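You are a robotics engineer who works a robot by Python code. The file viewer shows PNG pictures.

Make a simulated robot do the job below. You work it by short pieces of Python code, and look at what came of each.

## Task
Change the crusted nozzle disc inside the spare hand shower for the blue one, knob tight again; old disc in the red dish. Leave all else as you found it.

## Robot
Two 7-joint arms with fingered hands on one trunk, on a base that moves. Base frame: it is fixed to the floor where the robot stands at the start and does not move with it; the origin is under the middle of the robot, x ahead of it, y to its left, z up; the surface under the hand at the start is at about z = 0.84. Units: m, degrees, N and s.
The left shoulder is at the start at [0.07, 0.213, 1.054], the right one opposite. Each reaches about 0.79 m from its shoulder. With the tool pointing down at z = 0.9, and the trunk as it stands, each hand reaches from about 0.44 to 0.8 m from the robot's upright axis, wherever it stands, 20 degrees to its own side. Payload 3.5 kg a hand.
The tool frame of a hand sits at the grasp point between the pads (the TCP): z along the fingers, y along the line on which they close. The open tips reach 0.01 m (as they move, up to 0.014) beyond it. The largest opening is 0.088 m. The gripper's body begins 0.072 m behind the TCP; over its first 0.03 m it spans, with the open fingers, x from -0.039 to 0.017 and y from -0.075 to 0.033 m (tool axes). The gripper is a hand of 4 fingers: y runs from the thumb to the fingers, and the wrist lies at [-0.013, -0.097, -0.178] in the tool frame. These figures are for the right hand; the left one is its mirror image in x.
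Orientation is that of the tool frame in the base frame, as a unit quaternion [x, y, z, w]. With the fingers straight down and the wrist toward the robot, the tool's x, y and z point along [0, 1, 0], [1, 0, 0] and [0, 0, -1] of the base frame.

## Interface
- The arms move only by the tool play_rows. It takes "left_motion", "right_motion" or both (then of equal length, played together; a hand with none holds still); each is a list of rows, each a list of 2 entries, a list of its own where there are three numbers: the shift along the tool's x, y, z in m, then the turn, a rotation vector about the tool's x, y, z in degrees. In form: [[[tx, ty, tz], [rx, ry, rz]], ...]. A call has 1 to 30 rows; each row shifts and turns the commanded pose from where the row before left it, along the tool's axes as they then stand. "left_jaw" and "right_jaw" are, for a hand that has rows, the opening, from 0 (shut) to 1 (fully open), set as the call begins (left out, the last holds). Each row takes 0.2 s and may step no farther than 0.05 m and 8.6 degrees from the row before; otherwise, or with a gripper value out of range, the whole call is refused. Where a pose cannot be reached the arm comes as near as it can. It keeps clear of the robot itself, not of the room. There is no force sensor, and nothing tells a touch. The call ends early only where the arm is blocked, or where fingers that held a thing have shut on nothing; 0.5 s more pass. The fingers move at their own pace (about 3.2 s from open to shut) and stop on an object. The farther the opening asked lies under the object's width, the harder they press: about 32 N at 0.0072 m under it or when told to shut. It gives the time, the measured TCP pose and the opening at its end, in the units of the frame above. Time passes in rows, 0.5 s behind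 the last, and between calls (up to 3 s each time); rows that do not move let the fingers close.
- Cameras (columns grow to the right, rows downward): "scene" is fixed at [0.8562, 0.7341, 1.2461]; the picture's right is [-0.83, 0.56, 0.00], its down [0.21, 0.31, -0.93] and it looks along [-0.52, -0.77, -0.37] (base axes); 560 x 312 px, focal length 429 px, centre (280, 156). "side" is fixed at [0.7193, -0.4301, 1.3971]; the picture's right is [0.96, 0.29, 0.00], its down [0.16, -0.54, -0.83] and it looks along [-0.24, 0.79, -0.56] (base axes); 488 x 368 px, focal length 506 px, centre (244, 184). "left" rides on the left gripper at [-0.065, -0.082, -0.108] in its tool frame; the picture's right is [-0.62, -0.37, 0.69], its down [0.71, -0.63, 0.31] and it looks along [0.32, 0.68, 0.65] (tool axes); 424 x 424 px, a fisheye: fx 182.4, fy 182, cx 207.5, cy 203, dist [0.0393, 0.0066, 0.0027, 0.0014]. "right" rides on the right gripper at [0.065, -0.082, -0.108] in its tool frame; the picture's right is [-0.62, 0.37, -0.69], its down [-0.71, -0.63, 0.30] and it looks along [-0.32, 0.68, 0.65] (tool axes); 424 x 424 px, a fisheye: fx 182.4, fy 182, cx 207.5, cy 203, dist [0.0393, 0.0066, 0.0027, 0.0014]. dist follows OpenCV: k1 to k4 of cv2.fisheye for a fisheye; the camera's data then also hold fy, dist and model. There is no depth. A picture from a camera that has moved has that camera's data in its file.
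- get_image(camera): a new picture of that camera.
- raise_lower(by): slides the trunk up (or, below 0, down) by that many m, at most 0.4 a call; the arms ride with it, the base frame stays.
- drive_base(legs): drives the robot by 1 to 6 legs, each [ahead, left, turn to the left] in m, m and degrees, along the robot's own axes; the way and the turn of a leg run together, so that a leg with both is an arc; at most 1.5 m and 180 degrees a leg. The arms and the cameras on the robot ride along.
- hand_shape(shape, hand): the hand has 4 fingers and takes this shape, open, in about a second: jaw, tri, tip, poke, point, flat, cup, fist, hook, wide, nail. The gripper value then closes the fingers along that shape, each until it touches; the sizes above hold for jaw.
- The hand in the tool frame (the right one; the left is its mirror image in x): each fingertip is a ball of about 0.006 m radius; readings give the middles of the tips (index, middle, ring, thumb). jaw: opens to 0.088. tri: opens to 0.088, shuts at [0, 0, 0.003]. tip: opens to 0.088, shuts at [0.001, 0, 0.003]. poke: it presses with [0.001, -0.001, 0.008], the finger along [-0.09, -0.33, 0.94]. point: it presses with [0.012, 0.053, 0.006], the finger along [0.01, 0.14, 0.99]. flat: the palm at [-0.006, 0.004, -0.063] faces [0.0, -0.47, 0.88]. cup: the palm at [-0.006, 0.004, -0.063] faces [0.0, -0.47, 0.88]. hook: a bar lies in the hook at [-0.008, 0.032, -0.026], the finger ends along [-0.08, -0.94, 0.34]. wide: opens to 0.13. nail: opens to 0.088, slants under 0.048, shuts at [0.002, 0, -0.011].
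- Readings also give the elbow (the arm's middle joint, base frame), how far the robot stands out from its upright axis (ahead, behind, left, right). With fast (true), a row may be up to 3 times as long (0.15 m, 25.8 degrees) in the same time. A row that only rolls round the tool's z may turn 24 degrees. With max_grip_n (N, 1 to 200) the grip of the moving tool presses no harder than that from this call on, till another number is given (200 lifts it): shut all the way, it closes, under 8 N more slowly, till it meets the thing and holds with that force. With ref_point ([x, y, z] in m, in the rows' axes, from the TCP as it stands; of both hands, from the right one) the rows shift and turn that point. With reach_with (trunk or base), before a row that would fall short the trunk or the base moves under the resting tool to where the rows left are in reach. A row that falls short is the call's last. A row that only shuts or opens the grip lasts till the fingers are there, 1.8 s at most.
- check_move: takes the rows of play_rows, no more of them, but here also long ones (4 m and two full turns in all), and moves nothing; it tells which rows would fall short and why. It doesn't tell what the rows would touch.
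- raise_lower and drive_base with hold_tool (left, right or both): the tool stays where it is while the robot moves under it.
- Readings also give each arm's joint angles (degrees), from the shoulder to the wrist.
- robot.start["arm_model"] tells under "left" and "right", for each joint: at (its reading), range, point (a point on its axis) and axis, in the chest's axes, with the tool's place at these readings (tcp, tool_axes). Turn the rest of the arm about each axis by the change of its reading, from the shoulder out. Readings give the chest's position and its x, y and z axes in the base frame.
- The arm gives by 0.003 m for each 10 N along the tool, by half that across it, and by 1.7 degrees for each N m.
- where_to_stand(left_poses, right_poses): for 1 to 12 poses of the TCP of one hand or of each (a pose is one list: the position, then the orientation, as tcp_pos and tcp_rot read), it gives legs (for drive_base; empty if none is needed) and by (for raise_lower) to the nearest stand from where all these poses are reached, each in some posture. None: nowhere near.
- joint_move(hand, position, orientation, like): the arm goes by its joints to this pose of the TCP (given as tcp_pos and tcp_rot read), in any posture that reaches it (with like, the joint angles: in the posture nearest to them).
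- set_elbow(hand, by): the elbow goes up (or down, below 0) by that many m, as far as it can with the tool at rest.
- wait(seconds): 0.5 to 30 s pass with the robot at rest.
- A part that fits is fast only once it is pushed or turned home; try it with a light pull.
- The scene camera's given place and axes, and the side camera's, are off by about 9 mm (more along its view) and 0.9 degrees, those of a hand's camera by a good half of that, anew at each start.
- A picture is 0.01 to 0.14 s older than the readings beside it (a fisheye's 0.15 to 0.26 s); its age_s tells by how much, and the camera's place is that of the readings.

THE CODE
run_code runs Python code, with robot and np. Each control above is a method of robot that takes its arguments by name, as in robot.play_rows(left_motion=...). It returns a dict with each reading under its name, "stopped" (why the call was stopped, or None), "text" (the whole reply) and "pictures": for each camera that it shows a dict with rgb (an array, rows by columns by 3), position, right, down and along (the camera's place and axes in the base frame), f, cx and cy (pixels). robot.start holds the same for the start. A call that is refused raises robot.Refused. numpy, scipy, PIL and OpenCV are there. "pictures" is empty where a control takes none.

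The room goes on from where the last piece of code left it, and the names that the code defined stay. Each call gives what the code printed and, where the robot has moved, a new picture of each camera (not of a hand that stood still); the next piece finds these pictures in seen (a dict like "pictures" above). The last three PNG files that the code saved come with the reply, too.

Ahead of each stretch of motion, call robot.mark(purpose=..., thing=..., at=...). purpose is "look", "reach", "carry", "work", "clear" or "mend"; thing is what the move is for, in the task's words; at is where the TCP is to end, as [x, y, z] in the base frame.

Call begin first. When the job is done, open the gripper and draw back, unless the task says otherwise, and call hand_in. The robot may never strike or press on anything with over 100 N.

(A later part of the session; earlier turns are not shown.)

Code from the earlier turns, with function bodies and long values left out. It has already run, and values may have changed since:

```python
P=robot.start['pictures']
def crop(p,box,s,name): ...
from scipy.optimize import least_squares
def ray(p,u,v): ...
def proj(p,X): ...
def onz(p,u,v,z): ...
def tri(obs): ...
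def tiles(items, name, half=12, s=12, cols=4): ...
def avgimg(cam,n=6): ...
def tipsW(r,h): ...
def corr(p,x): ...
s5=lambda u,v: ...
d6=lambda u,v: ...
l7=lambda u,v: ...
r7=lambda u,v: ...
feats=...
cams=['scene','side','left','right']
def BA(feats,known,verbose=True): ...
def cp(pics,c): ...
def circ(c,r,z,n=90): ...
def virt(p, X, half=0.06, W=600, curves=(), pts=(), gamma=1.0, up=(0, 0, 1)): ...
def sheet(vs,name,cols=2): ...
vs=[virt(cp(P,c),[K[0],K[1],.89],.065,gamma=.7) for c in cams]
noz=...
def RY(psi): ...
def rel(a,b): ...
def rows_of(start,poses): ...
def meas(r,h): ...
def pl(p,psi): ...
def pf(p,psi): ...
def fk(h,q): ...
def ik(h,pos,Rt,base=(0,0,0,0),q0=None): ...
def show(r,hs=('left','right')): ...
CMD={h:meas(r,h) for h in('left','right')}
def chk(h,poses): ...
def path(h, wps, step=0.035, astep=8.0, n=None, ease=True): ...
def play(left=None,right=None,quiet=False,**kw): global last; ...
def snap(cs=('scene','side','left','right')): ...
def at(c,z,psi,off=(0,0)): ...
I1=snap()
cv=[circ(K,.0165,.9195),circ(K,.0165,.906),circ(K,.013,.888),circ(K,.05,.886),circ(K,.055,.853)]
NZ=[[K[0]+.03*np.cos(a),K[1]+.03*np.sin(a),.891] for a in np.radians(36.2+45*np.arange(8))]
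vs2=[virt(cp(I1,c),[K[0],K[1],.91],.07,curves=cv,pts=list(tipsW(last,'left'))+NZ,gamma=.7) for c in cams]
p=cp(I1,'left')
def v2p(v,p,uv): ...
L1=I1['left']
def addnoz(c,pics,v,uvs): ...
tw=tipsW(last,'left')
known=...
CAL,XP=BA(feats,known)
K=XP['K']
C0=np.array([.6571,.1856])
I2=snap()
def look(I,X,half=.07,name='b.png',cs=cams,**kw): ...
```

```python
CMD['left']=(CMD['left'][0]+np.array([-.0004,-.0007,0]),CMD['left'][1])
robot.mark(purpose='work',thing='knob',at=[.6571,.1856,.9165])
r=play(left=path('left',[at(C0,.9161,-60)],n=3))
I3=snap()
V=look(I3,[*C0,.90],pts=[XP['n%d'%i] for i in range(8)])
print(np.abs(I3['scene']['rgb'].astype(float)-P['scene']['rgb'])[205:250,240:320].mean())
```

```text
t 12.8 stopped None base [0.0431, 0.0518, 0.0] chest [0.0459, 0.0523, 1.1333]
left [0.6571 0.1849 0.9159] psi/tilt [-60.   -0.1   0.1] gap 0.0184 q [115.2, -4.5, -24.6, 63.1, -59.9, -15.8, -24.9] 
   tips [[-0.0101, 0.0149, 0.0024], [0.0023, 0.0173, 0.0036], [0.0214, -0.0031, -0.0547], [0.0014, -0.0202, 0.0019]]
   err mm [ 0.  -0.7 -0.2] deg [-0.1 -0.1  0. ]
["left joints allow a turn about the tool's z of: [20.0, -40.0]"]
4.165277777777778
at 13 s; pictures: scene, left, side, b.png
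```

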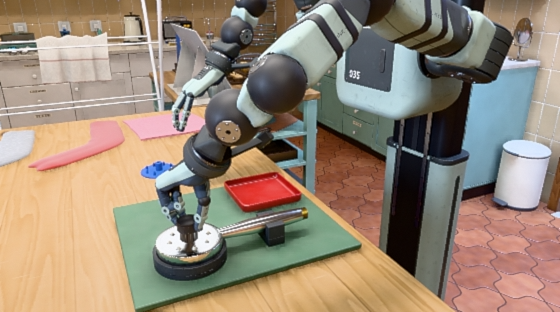

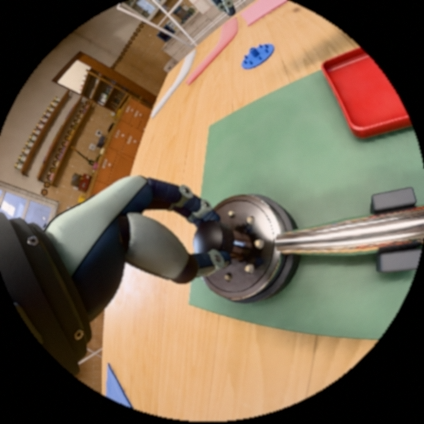

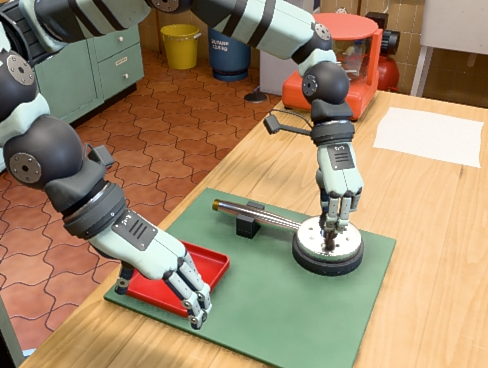

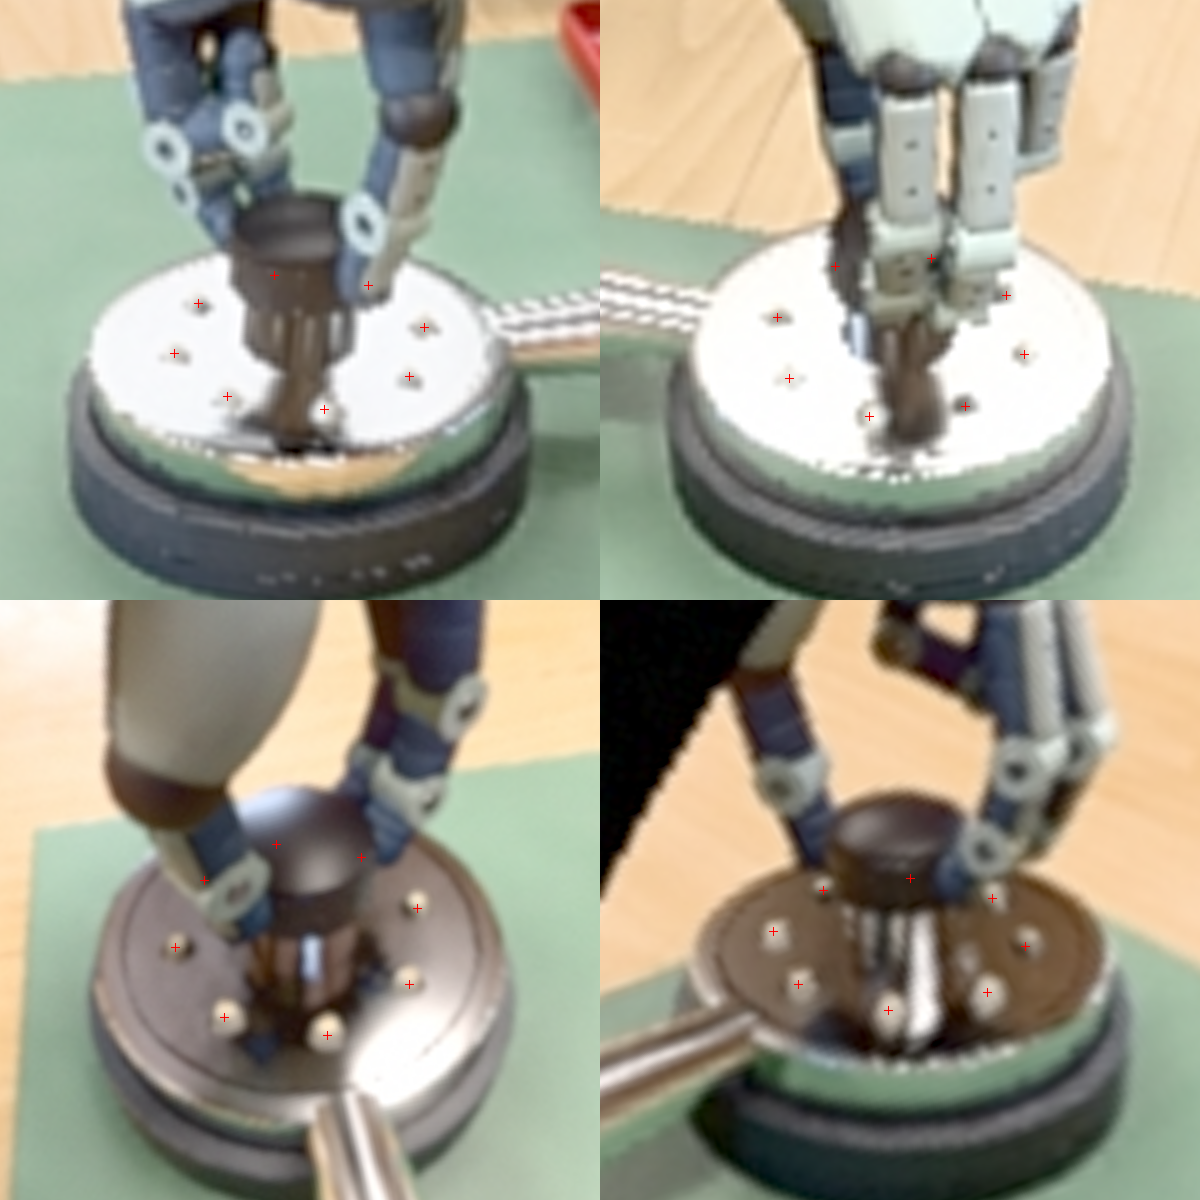

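```python
def rollpath(h,c,z,psi0,psi1,step=16):
    n=int(np.ceil(abs(psi1-psi0)/step))+1
    w=np.ones(n); w[0]=w[-1]=.5; s=np.cumsum(w)/w.sum()
    p0=CMD[h][0]; p1=np.array([c[0],c[1],z])
    return [(p0+(p1-p0)*t,RY(psi0+(psi1-psi0)*t)) for t in s]
ps=rollpath('left',C0,.9168,-60,62,step=8.4); print(len(ps),chk('left',ps))
robot.mark(purpose='work',thing='knob',at=[.6571,.1856,.9168])
r=play(left=ps)
I4=snap()
cv=[circ(K,.016,.9195),circ(K,.016,.906)]
V=look(I4,[*C0,.90],pts=[XP['n%d'%i] for i in range(8)],curves=cv)
```

```text
16 every row is in reach
t 16.5 stopped None base [0.0431, 0.0518, 0.0] chest [0.0461, 0.0525, 1.1311]
left [0.6565 0.1841 0.916 ] psi/tilt [62.2 -0.3 -0.3] gap 0.0187 q [117.1, -18.9, 18.1, 61.9, 57.6, -33.2, 44.8] 
   tips [[-0.009, 0.015, 0.0028], [0.0049, 0.0176, 0.0027], [0.0214, -0.0031, -0.0547], [-0.0008, -0.0193, 0.0018]]
   err mm [-0.6 -1.5 -0.8] deg [ 0.1 -0.4  0.2]
["left joints allow a turn about the tool's z of: [160.0, 0.0]"]
at 17 s; pictures: scene, left, side, b.png
```

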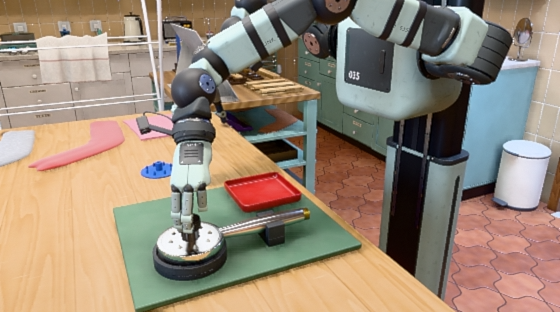

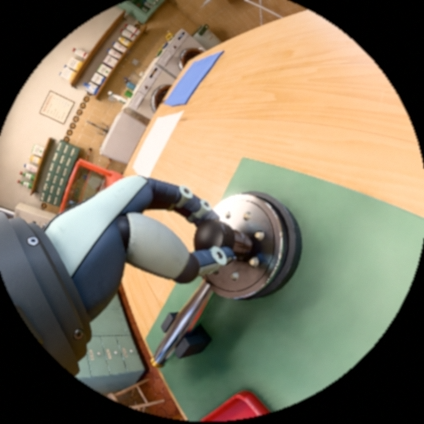

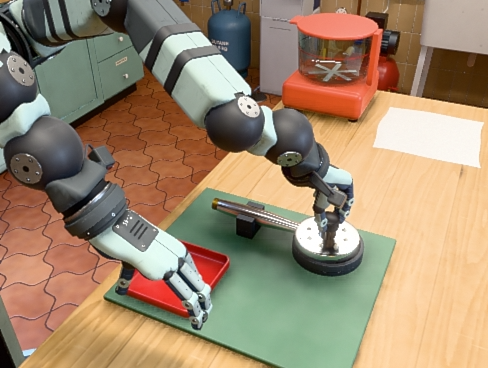

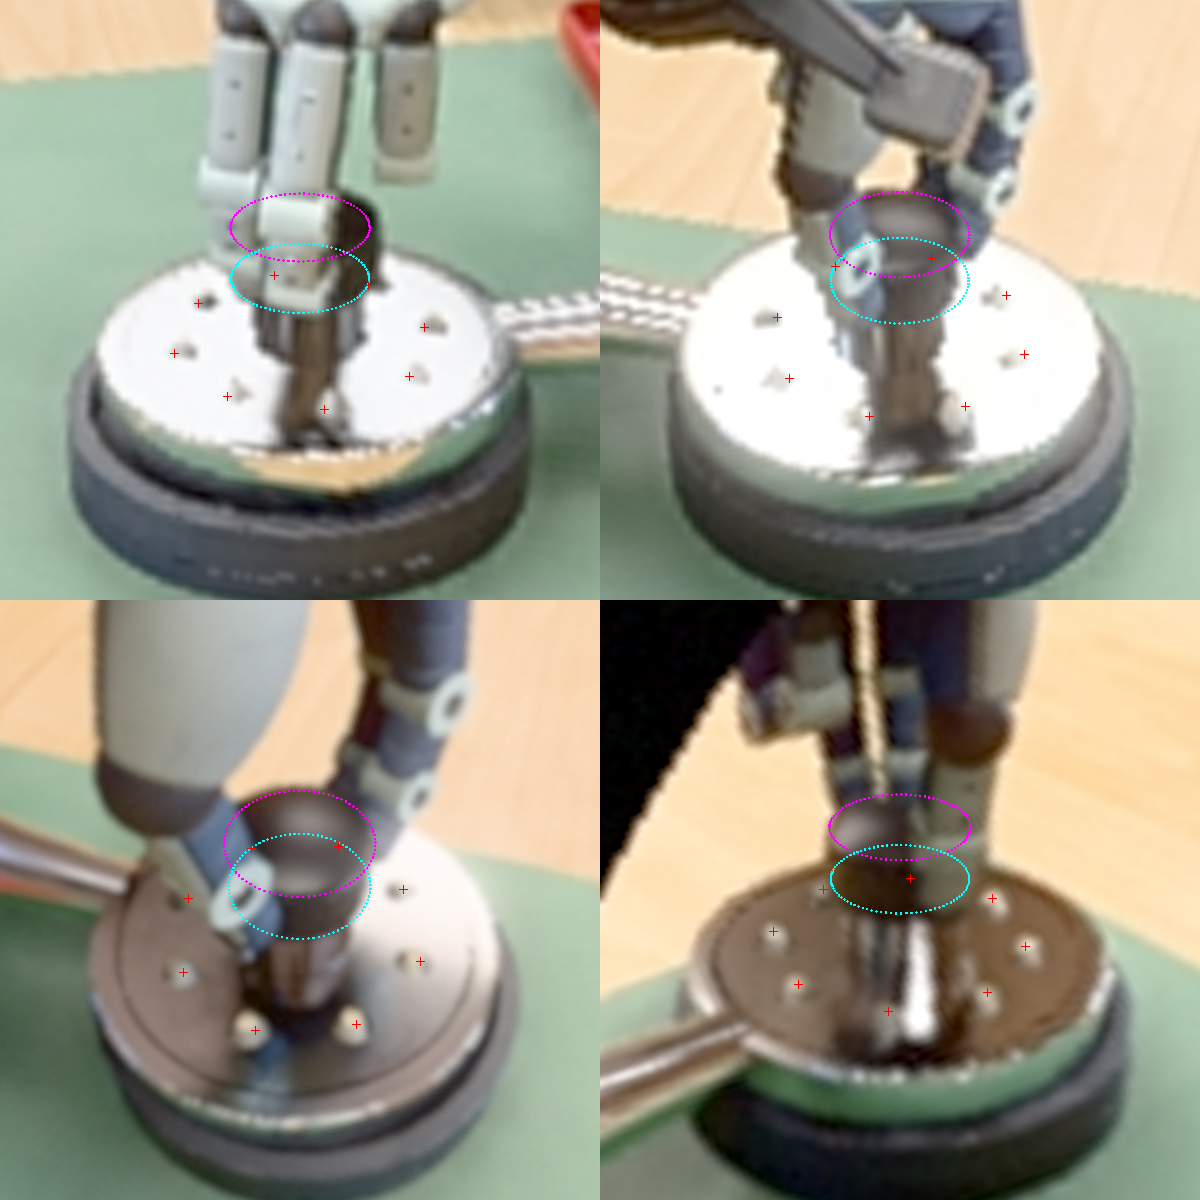

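```python
robot.mark(purpose='reach',thing='knob',at=[.6571,.1856,.917])
r=play(left=[CMD['left']],left_jaw=.46,quiet=True)
CMD['left']=(CMD['left'][0]+np.array([-.0002,-.0008,-.0003]),CMD['left'][1])
r=play(left=rollpath('left',[.656,.1856],.9172,62,-80,step=8.4))
I5=snap()
V=look(I5,[*C0,.905],half=.045,pts=[XP['n%d'%i] for i in range(8)],curves=cv)
```

```text
["left joints allow a turn about the tool's z of: [160.0, 0.0]"]
t 22.8 stopped None base [0.0431, 0.0518, 0.0] chest [0.046, 0.0523, 1.132]
left [0.6566 0.1888 0.9149] psi/tilt [-79.9  -0.1  -0. ] gap 0.0408 q [111.9, 12.8, 10.9, 55.9, -35.0, -49.0, -59.9] 
   tips [[-0.0071, 0.0257, 0.0034], [0.0076, 0.0269, 0.003], [0.0209, -0.0062, -0.046], [-0.0006, -0.0272, 0.0023]]
   err mm [ 0.6  3.2 -2.3] deg [-0.1 -0.   0.1]
["left joints allow a turn about the tool's z of: [30.0, -150.0]"]
at 23 s; pictures: scene, left, side, b.png
```

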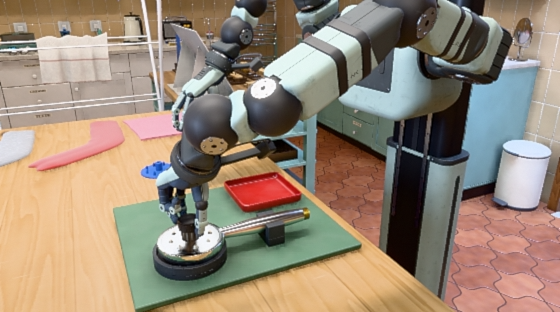

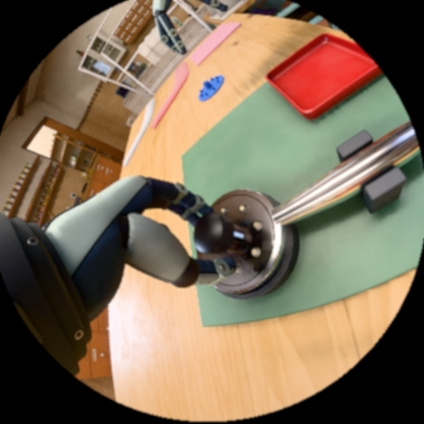

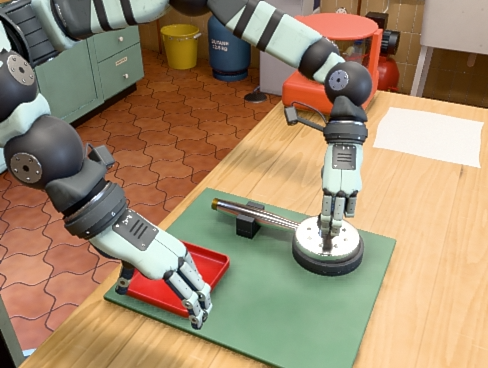

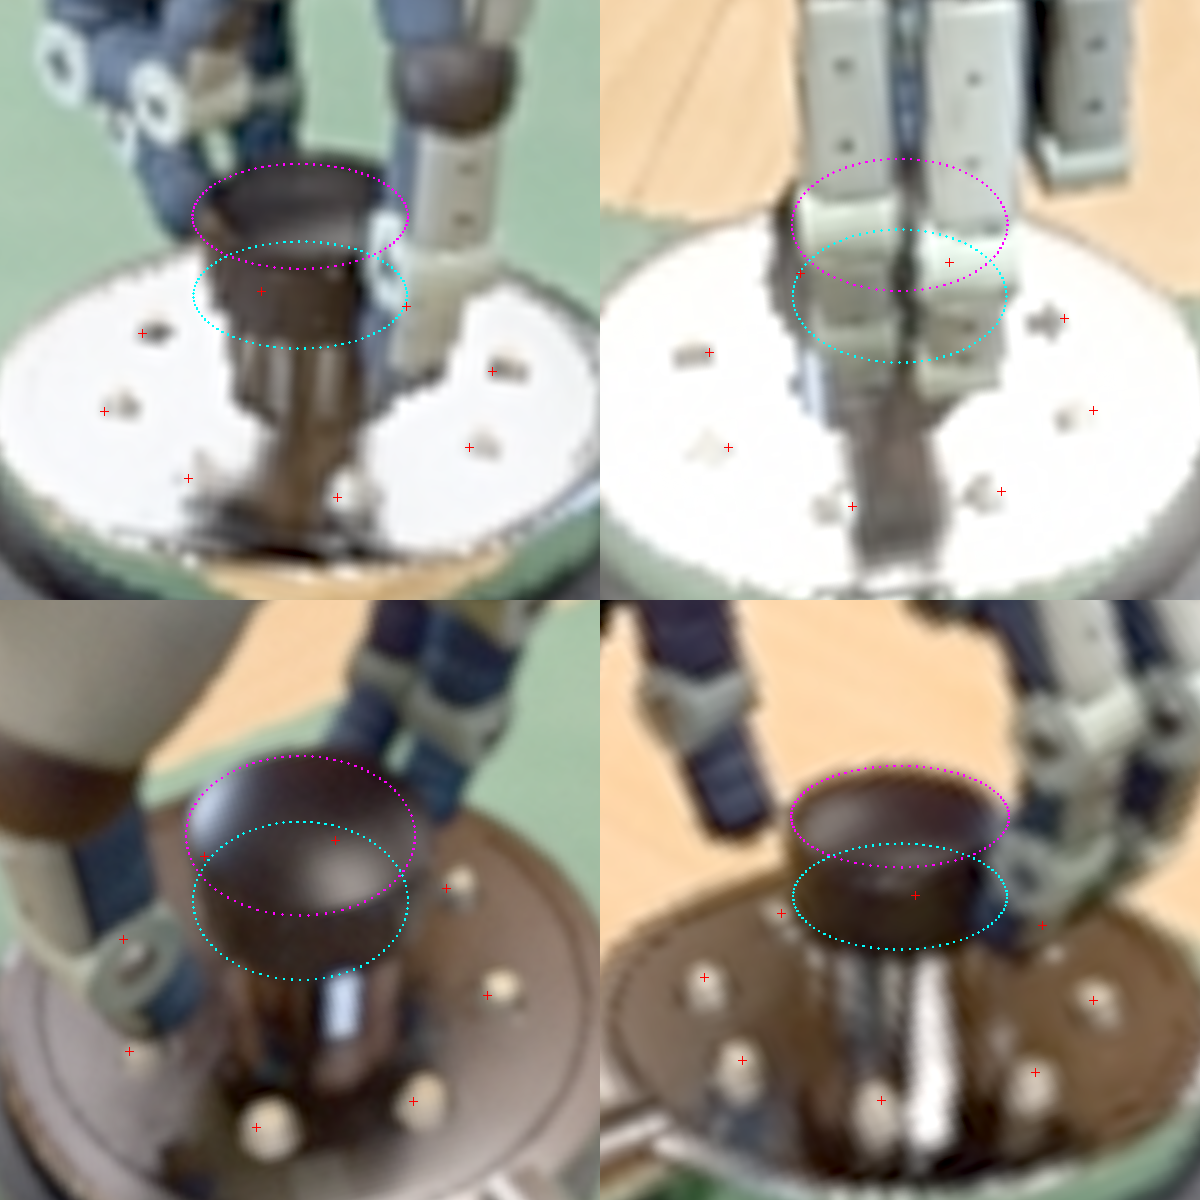

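```python
def rest(hs=('left',)):
    global last
    last=robot.wait(seconds=.5); show(last,hs)
    for h in hs: print('   err mm',np.round((meas(last,h)[0]-CMD[h][0])*1000,1))
    return last
rest()
for a,b_ in [((157,332),(472,417)),((122,406),(447,322)),((508,370),(93,355))]:
    pass
def fitring(views,obs,z=.889,rad=.03,freez=True,c0=None,a0=36.2):
    c0=C0 if c0 is None else c0
    def f(x):
        r=[]
        ang=np.radians(x[3]+45*np.arange(8)); Q=np.stack([x[0]+rad*np.cos(ang),x[1]+rad*np.sin(ang),np.full(8,x[2])],1)
        for v,uvs in zip(views,obs):
            pr=proj(v,Q)
            for uv in uvs:
                d=pr-uv; r+=list(d[np.argmin(np.linalg.norm(d,axis=1))])
        return np.r_[r,(x[2]-z)*(10 if freez else 1e6)]
    s=least_squares(f,[c0[0],c0[1],z,a0],x_scale=[.001,.001,.001,1]); return s.x,np.round(np.sqrt(np.mean(s.fun**2)),1)
ob=[[(157,332),(122,406),(508,370),(484,446)],[(93,355),(107,447),(229,510),(381,493),(472,417),(447,322)],[(270,528),(422,502),(501,390),(458,285)],[(106,388),(138,470),(432,485),(497,402)]]
print(fitring(V,ob)); print(fitring(V[:2],ob[:2])); print(fitring(V[2:3],ob[2:3],freez=False))
```

```text
t 23.3 stopped None base [0.0431, 0.0518, 0.0] chest [0.046, 0.0522, 1.132]
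left [0.6567 0.1883 0.9145] psi/tilt [-79.9  -0.1  -0.1] gap 0.0408 q [111.7, 12.8, 11.0, 55.6, -35.0, -49.2, -59.8] 
   tips [[-0.0071, 0.0257, 0.0034], [0.0076, 0.0269, 0.003], [0.0209, -0.0062, -0.046], [-0.0006, -0.0272, 0.0023]]
   err mm [ 0.7  2.7 -2.7]
(array([ 0.6548,  0.1845,  0.8893, 36.0096]), np.float64(4.7))
(array([ 0.6542,  0.1852,  0.8888, 35.6564]), np.float64(1.2))
(array([ 0.6563,  0.1839,  0.889 , 36.3038]), np.float64(3.2))
at 23 s; pictures: scene, side
```

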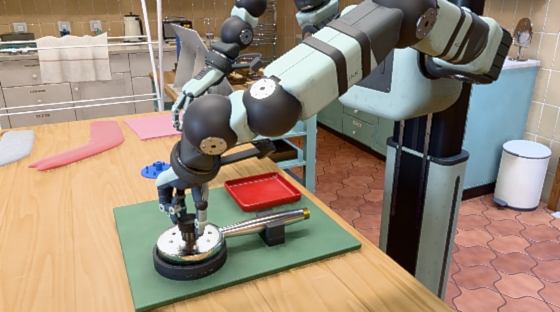

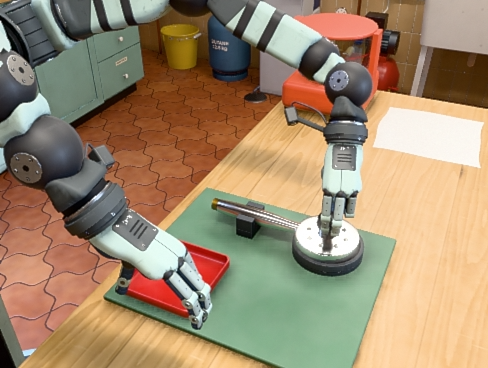

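```python
I5=snap()
def ball(X,p,r=.006,n=30):
    a=X-np.array(p['position']); a/=np.linalg.norm(a); u=np.cross(a,[0,0,1]); u/=np.linalg.norm(u); w=np.cross(a,u)
    t=np.linspace(0,2*np.pi,n); return X+r*(np.outer(np.cos(t),u)+np.outer(np.sin(t),w))
def looktips(I,X,h,half=.05,name='b.png',extra=()):
    tw=tipsW(last,h)[[0,1,3]]
    v=[virt(cp(I,c),X,half,gamma=.6,curves=[ball(t,I[c]) for t in tw]+list(extra)) for c in cams]; sheet(v,name); return v
V=looktips(I5,[*C0,.912],'left')
```

```text
at 23 s; pictures: b.png
```

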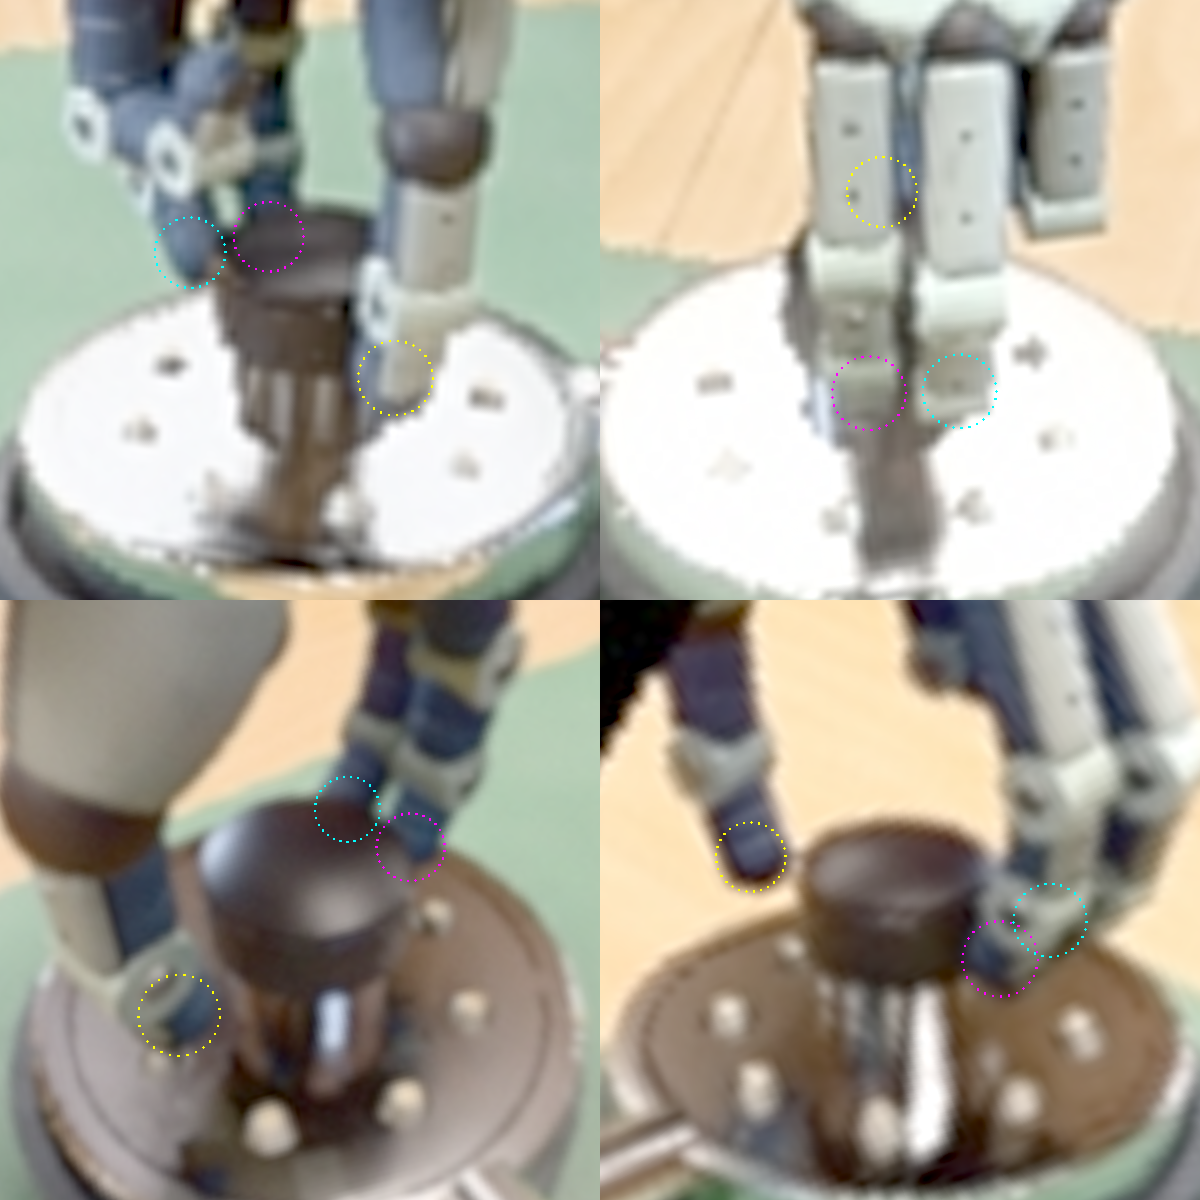

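```python
def rebase(h,f=1.0):
    CMD[h]=(CMD[h][0]+f*(meas(last,h)[0]-CMD[h][0]),CMD[h][1])
rebase('left')
robot.mark(purpose='reach',thing='knob',at=[.6548,.1852,.917])
r=play(left=[at([.6548,.1852],.917,-80)]*2,left_jaw=0.0)
robot.mark(purpose='work',thing='knob',at=[.6565,.186,.918])
r=play(left=rollpath('left',[.657,.1865],.9178,-80,60,step=8.4))
I6=snap()
V=look(I6,[*C0,.905],half=.045,pts=[XP['n%d'%i] for i in range(8)],curves=cv)
```

```text
t 24.8 stopped None base [0.0431, 0.0518, 0.0] chest [0.0456, 0.0524, 1.132]
left [0.653  0.1865 0.9186] psi/tilt [-79.9  -0.1  -0.1] gap 0.0215 q [112.6, 12.4, 10.7, 56.9, -34.9, -48.6, -59.6] 
   tips [[-0.0059, 0.0181, 0.0036], [0.0096, 0.0182, 0.0029], [0.0206, -0.0059, -0.0504], [-0.0012, -0.0187, 0.0013]]
   err mm [-1.8  1.3  1.6] deg [-0.1  0.1  0.1]
["left joints allow a turn about the tool's z of: [20.0, -140.0]"]
t 28.8 stopped None base [0.0431, 0.0518, 0.0] chest [0.0469, 0.0526, 1.1325]
left [0.6565 0.1857 0.919 ] psi/tilt [60.2 -0.2 -0.3] gap 0.0208 q [118.4, -18.4, 18.2, 64.0, 55.9, -32.0, 44.5] 
   tips [[-0.0051, 0.0174, 0.0033], [0.0096, 0.0182, 0.0029], [0.0212, -0.004, -0.0557], [0.0023, -0.018, 0.0027]]
   err mm [-0.5 -0.8  1.2] deg [ 0.  -0.4  0.2]
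["left joints allow a turn about the tool's z of: [170.0, 0.0]"]
at 29 s; pictures: scene, left, side, b.png
```

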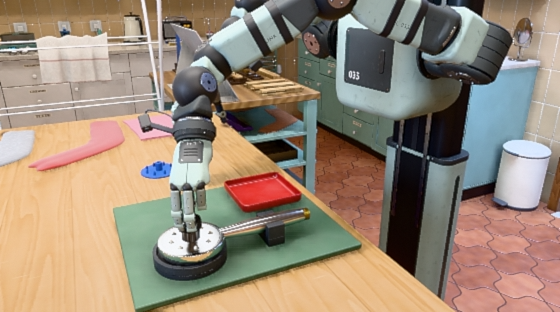

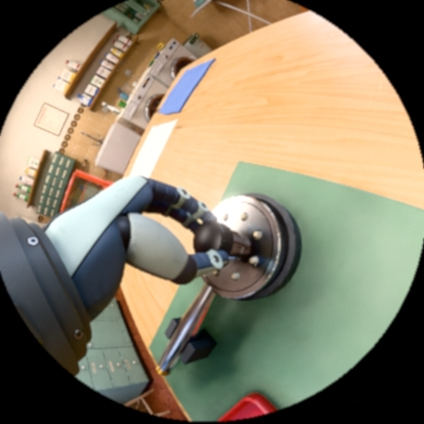

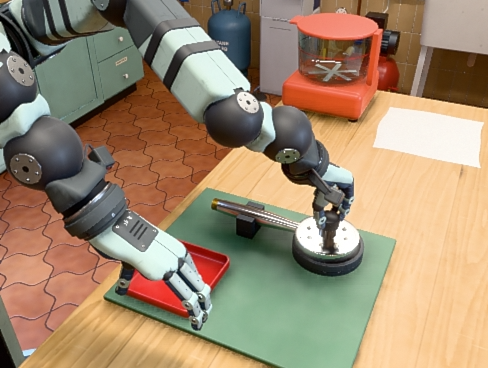

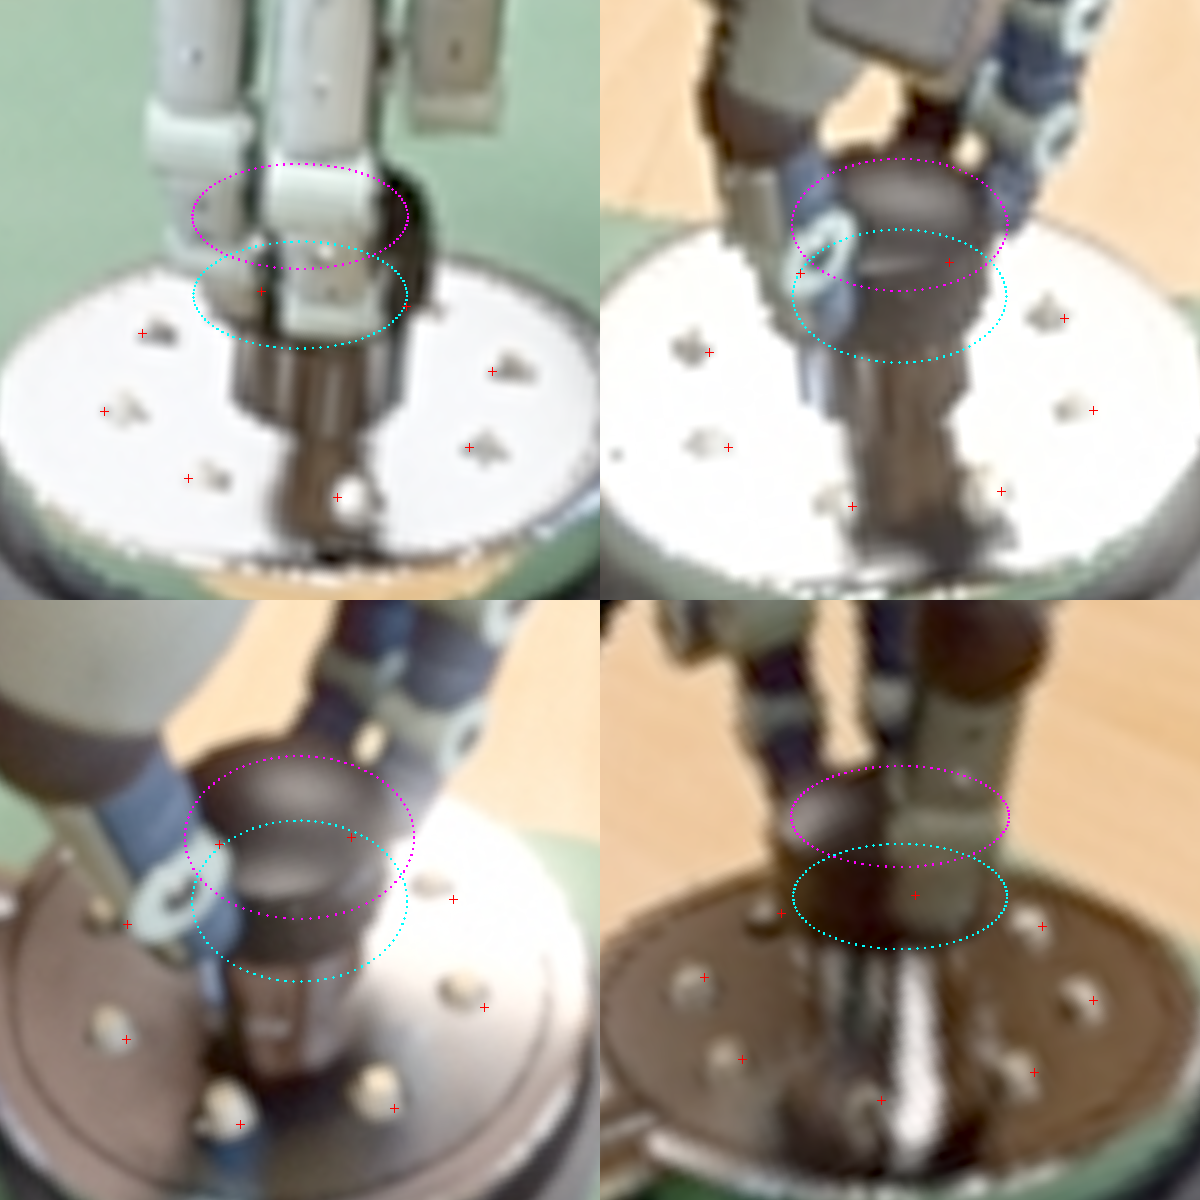

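```python
def shift(h,d,n=1):
    p,R=CMD[h]; return [(p+np.array(d)*(i+1)/n,R) for i in range(n)]
robot.mark(purpose='work',thing='knob',at=[.6565,.186,.923])
r=play(left=shift('left',[0,0,.004],2))
I7=snap()
V=look(I7,[*C0,.905],half=.045,pts=[XP['n%d'%i] for i in range(8)],curves=cv)
```

```text
t 29.7 stopped None base [0.0431, 0.0518, 0.0] chest [0.0466, 0.0525, 1.1324]
left [0.656  0.1849 0.9205] psi/tilt [60.1 -0.1  0. ] gap 0.0204 q [118.8, -18.4, 18.3, 64.4, 56.0, -32.2, 44.4] 
   tips [[-0.0071, 0.0171, 0.0042], [0.0084, 0.0178, 0.0025], [0.0212, -0.004, -0.0557], [0.0017, -0.0193, 0.0024]]
   err mm [-1.  -1.6 -1.3] deg [ 0.1 -0.   0.1]
["left joints allow a turn about the tool's z of: [170.0, 0.0]"]
at 30 s; pictures: scene, side, b.png
```

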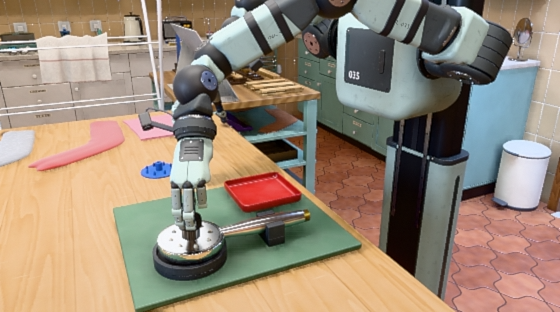

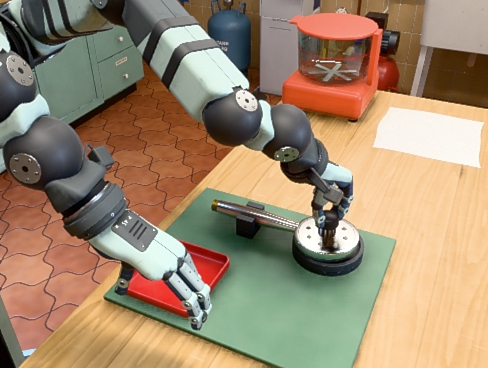

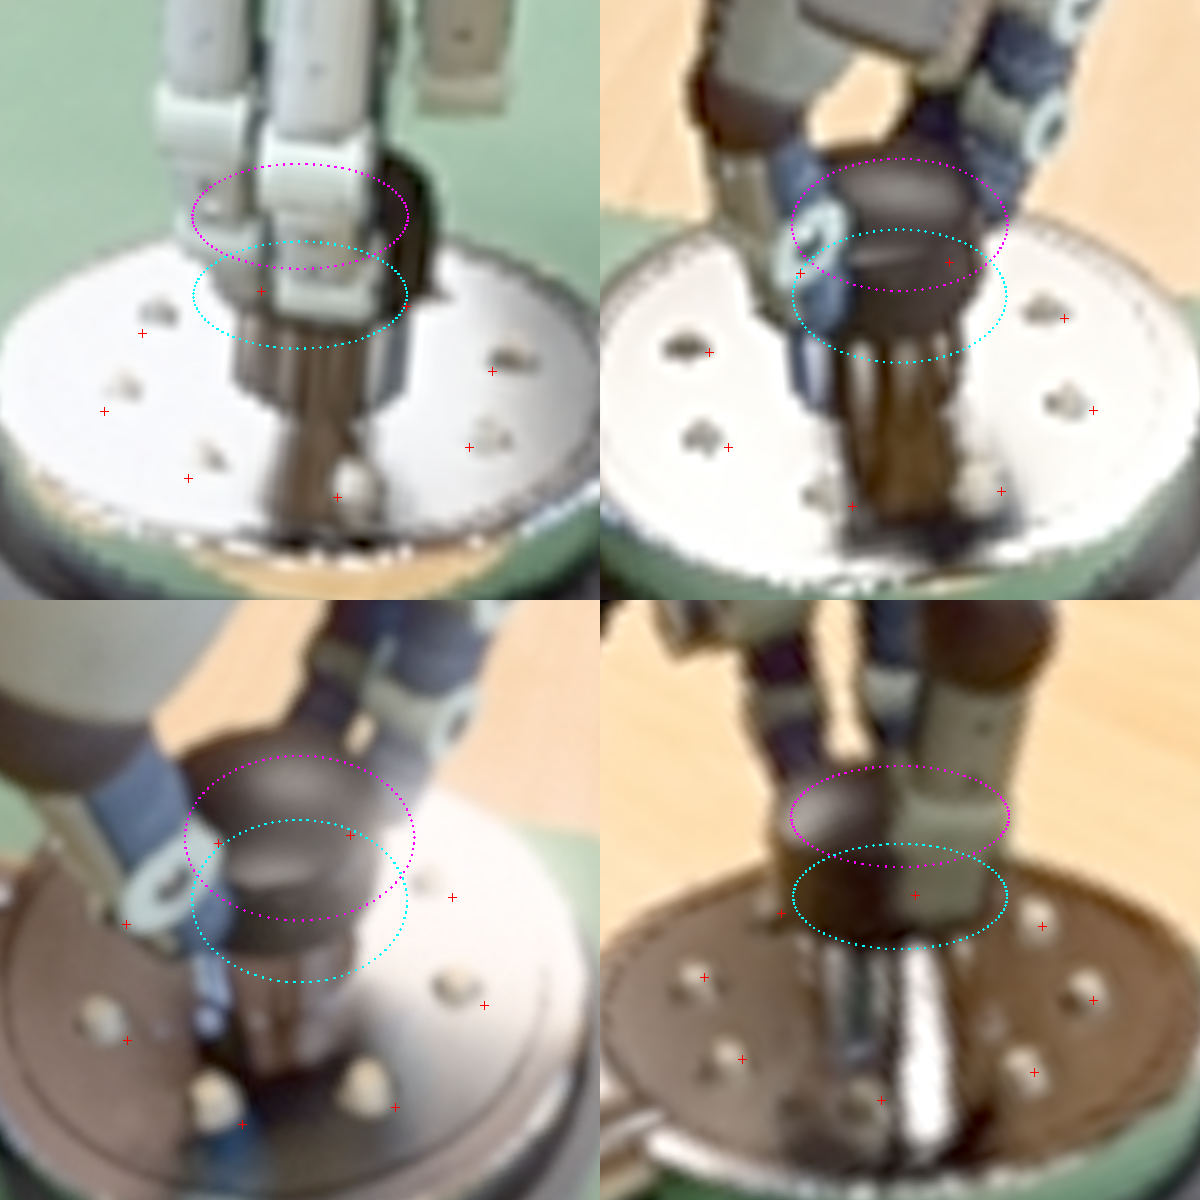

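```python
def rel(a,b):
    t=a[1].inv().apply(np.array(b[0])-a[0]); w=(a[1].inv()*b[1]).as_rotvec(degrees=True)
    t[np.abs(t)<1e-9]=0; w[np.abs(w)<1e-7]=0
    return [list(map(float,t)),list(map(float,w))]
def roll(h,psi0,psi1,step=13):
    p=CMD[h][0]; return rollpath(h,p,p[2],psi0,psi1,step)
robot.mark(purpose='reach',thing='knob',at=[.655,.186,.918])
r=play(left=shift('left',[0,0,-.0035],1),quiet=True)
r=play(left=shift('left',[-.001,0,0],4),left_jaw=.46,quiet=True)
r=play(left=roll('left',60,-80))
I8=snap()
V=look(I8,[*C0,.905],half=.045,pts=[XP['n%d'%i] for i in range(8)],curves=cv)
```

```text
["left joints allow a turn about the tool's z of: [170.0, 0.0]"]
["left joints allow a turn about the tool's z of: [170.0, -10.0]"]
t 35.1 stopped None base [0.0431, 0.0518, 0.0] chest [0.0461, 0.0534, 1.131]
left [0.6548 0.1873 0.9195] psi/tilt [-80.2   0.2  -0.1] gap 0.041 q [112.4, 12.5, 10.8, 56.4, -34.9, -49.1, -59.7] 
   tips [[-0.0067, 0.0262, 0.0036], [0.007, 0.0257, 0.0035], [0.0211, -0.006, -0.0476], [0.0, -0.0272, 0.002]]
   err mm [-1.2  0.8  1.2] deg [ 0.2  0.1 -0.2]
["left joints allow a turn about the tool's z of: [30.0, -140.0]"]
at 35 s; pictures: scene, left, side, b.png
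```

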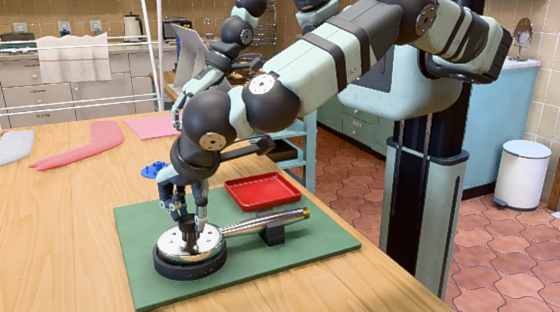

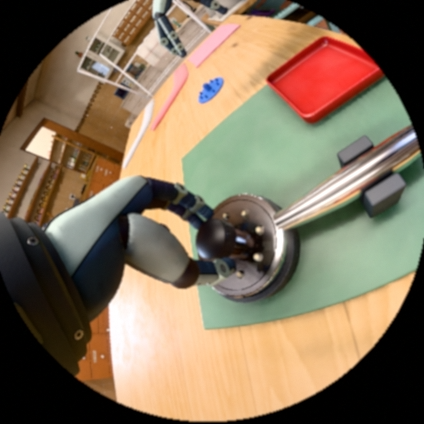

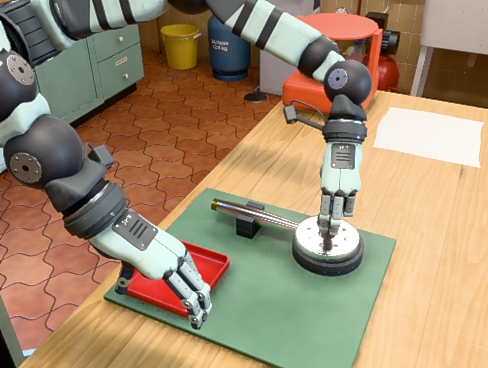

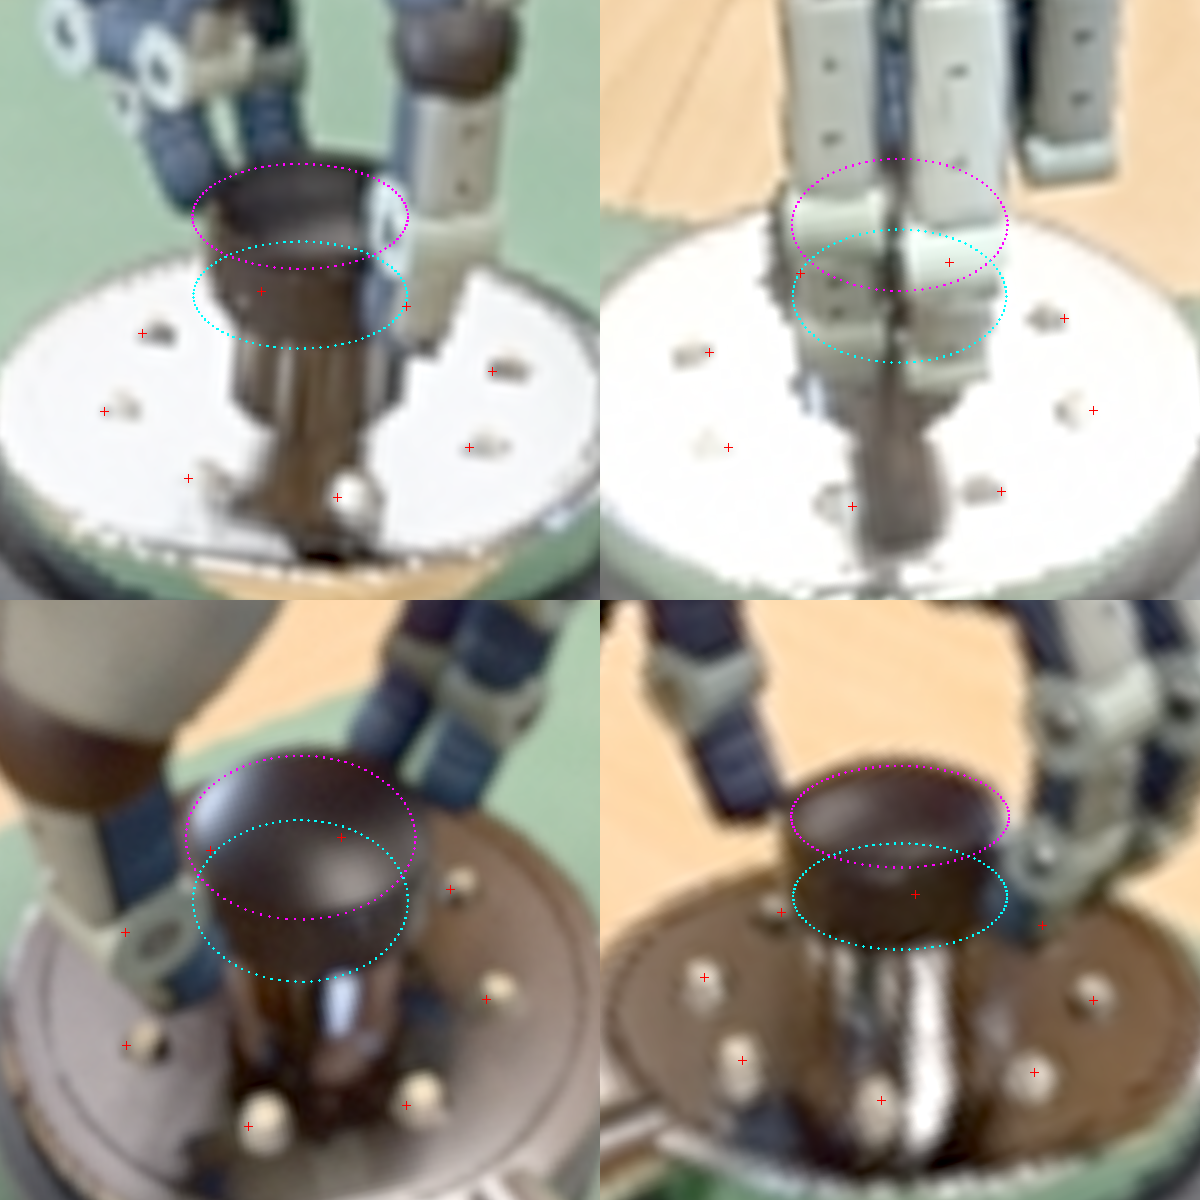

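```python
robot.mark(purpose='reach',thing='knob',at=[.653,.186,.919])
r=play(left=shift('left',[-.002,-.0012,0],1)*2,left_jaw=0.0)
robot.mark(purpose='work',thing='knob',at=[.658,.185,.921])
r=play(left=rollpath('left',[.6585,.186],CMD['left'][0][2]+.003,-80,62,step=8.4))
I9=snap()
NP=[XP['n%d'%i] for i in range(8)]
V=look(I9,[*C0,.905],half=.045,pts=NP,curves=cv)
```

```text
t 35.9 stopped None base [0.0431, 0.0518, 0.0] chest [0.0462, 0.0534, 1.131]
left [0.6531 0.1845 0.9174] psi/tilt [-80.1   0.1  -0.1] gap 0.0277 q [113.0, 12.3, 10.4, 57.6, -34.9, -48.3, -59.7] 
   tips [[-0.0068, 0.0169, 0.0031], [0.0073, 0.0189, 0.0038], [0.0211, -0.006, -0.0476], [0.0, -0.0224, 0.0021]]
   err mm [-0.9 -0.8 -0.9] deg [ 0.1  0.1 -0.1]
["left joints allow a turn about the tool's z of: [20.0, -140.0]"]
t 39.9 stopped None base [0.0431, 0.0518, 0.0] chest [0.0462, 0.0524, 1.1333]
left [0.6577 0.1844 0.9221] psi/tilt [62.1  0.3  0.1] gap 0.0193 q [117.7, -19.1, 17.1, 61.7, 56.6, -34.6, 44.7] 
   tips [[-0.0047, 0.0146, 0.0029], [0.0103, 0.0161, 0.0029], [0.0205, -0.0041, -0.0546], [-0.0002, -0.0186, 0.0025]]
   err mm [-0.8 -1.6  0.8] deg [-0.2  0.2  0.1]
["left joints allow a turn about the tool's z of: [160.0, 0.0]"]
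at 40 s; pictures: scene, left, side, b.png
```

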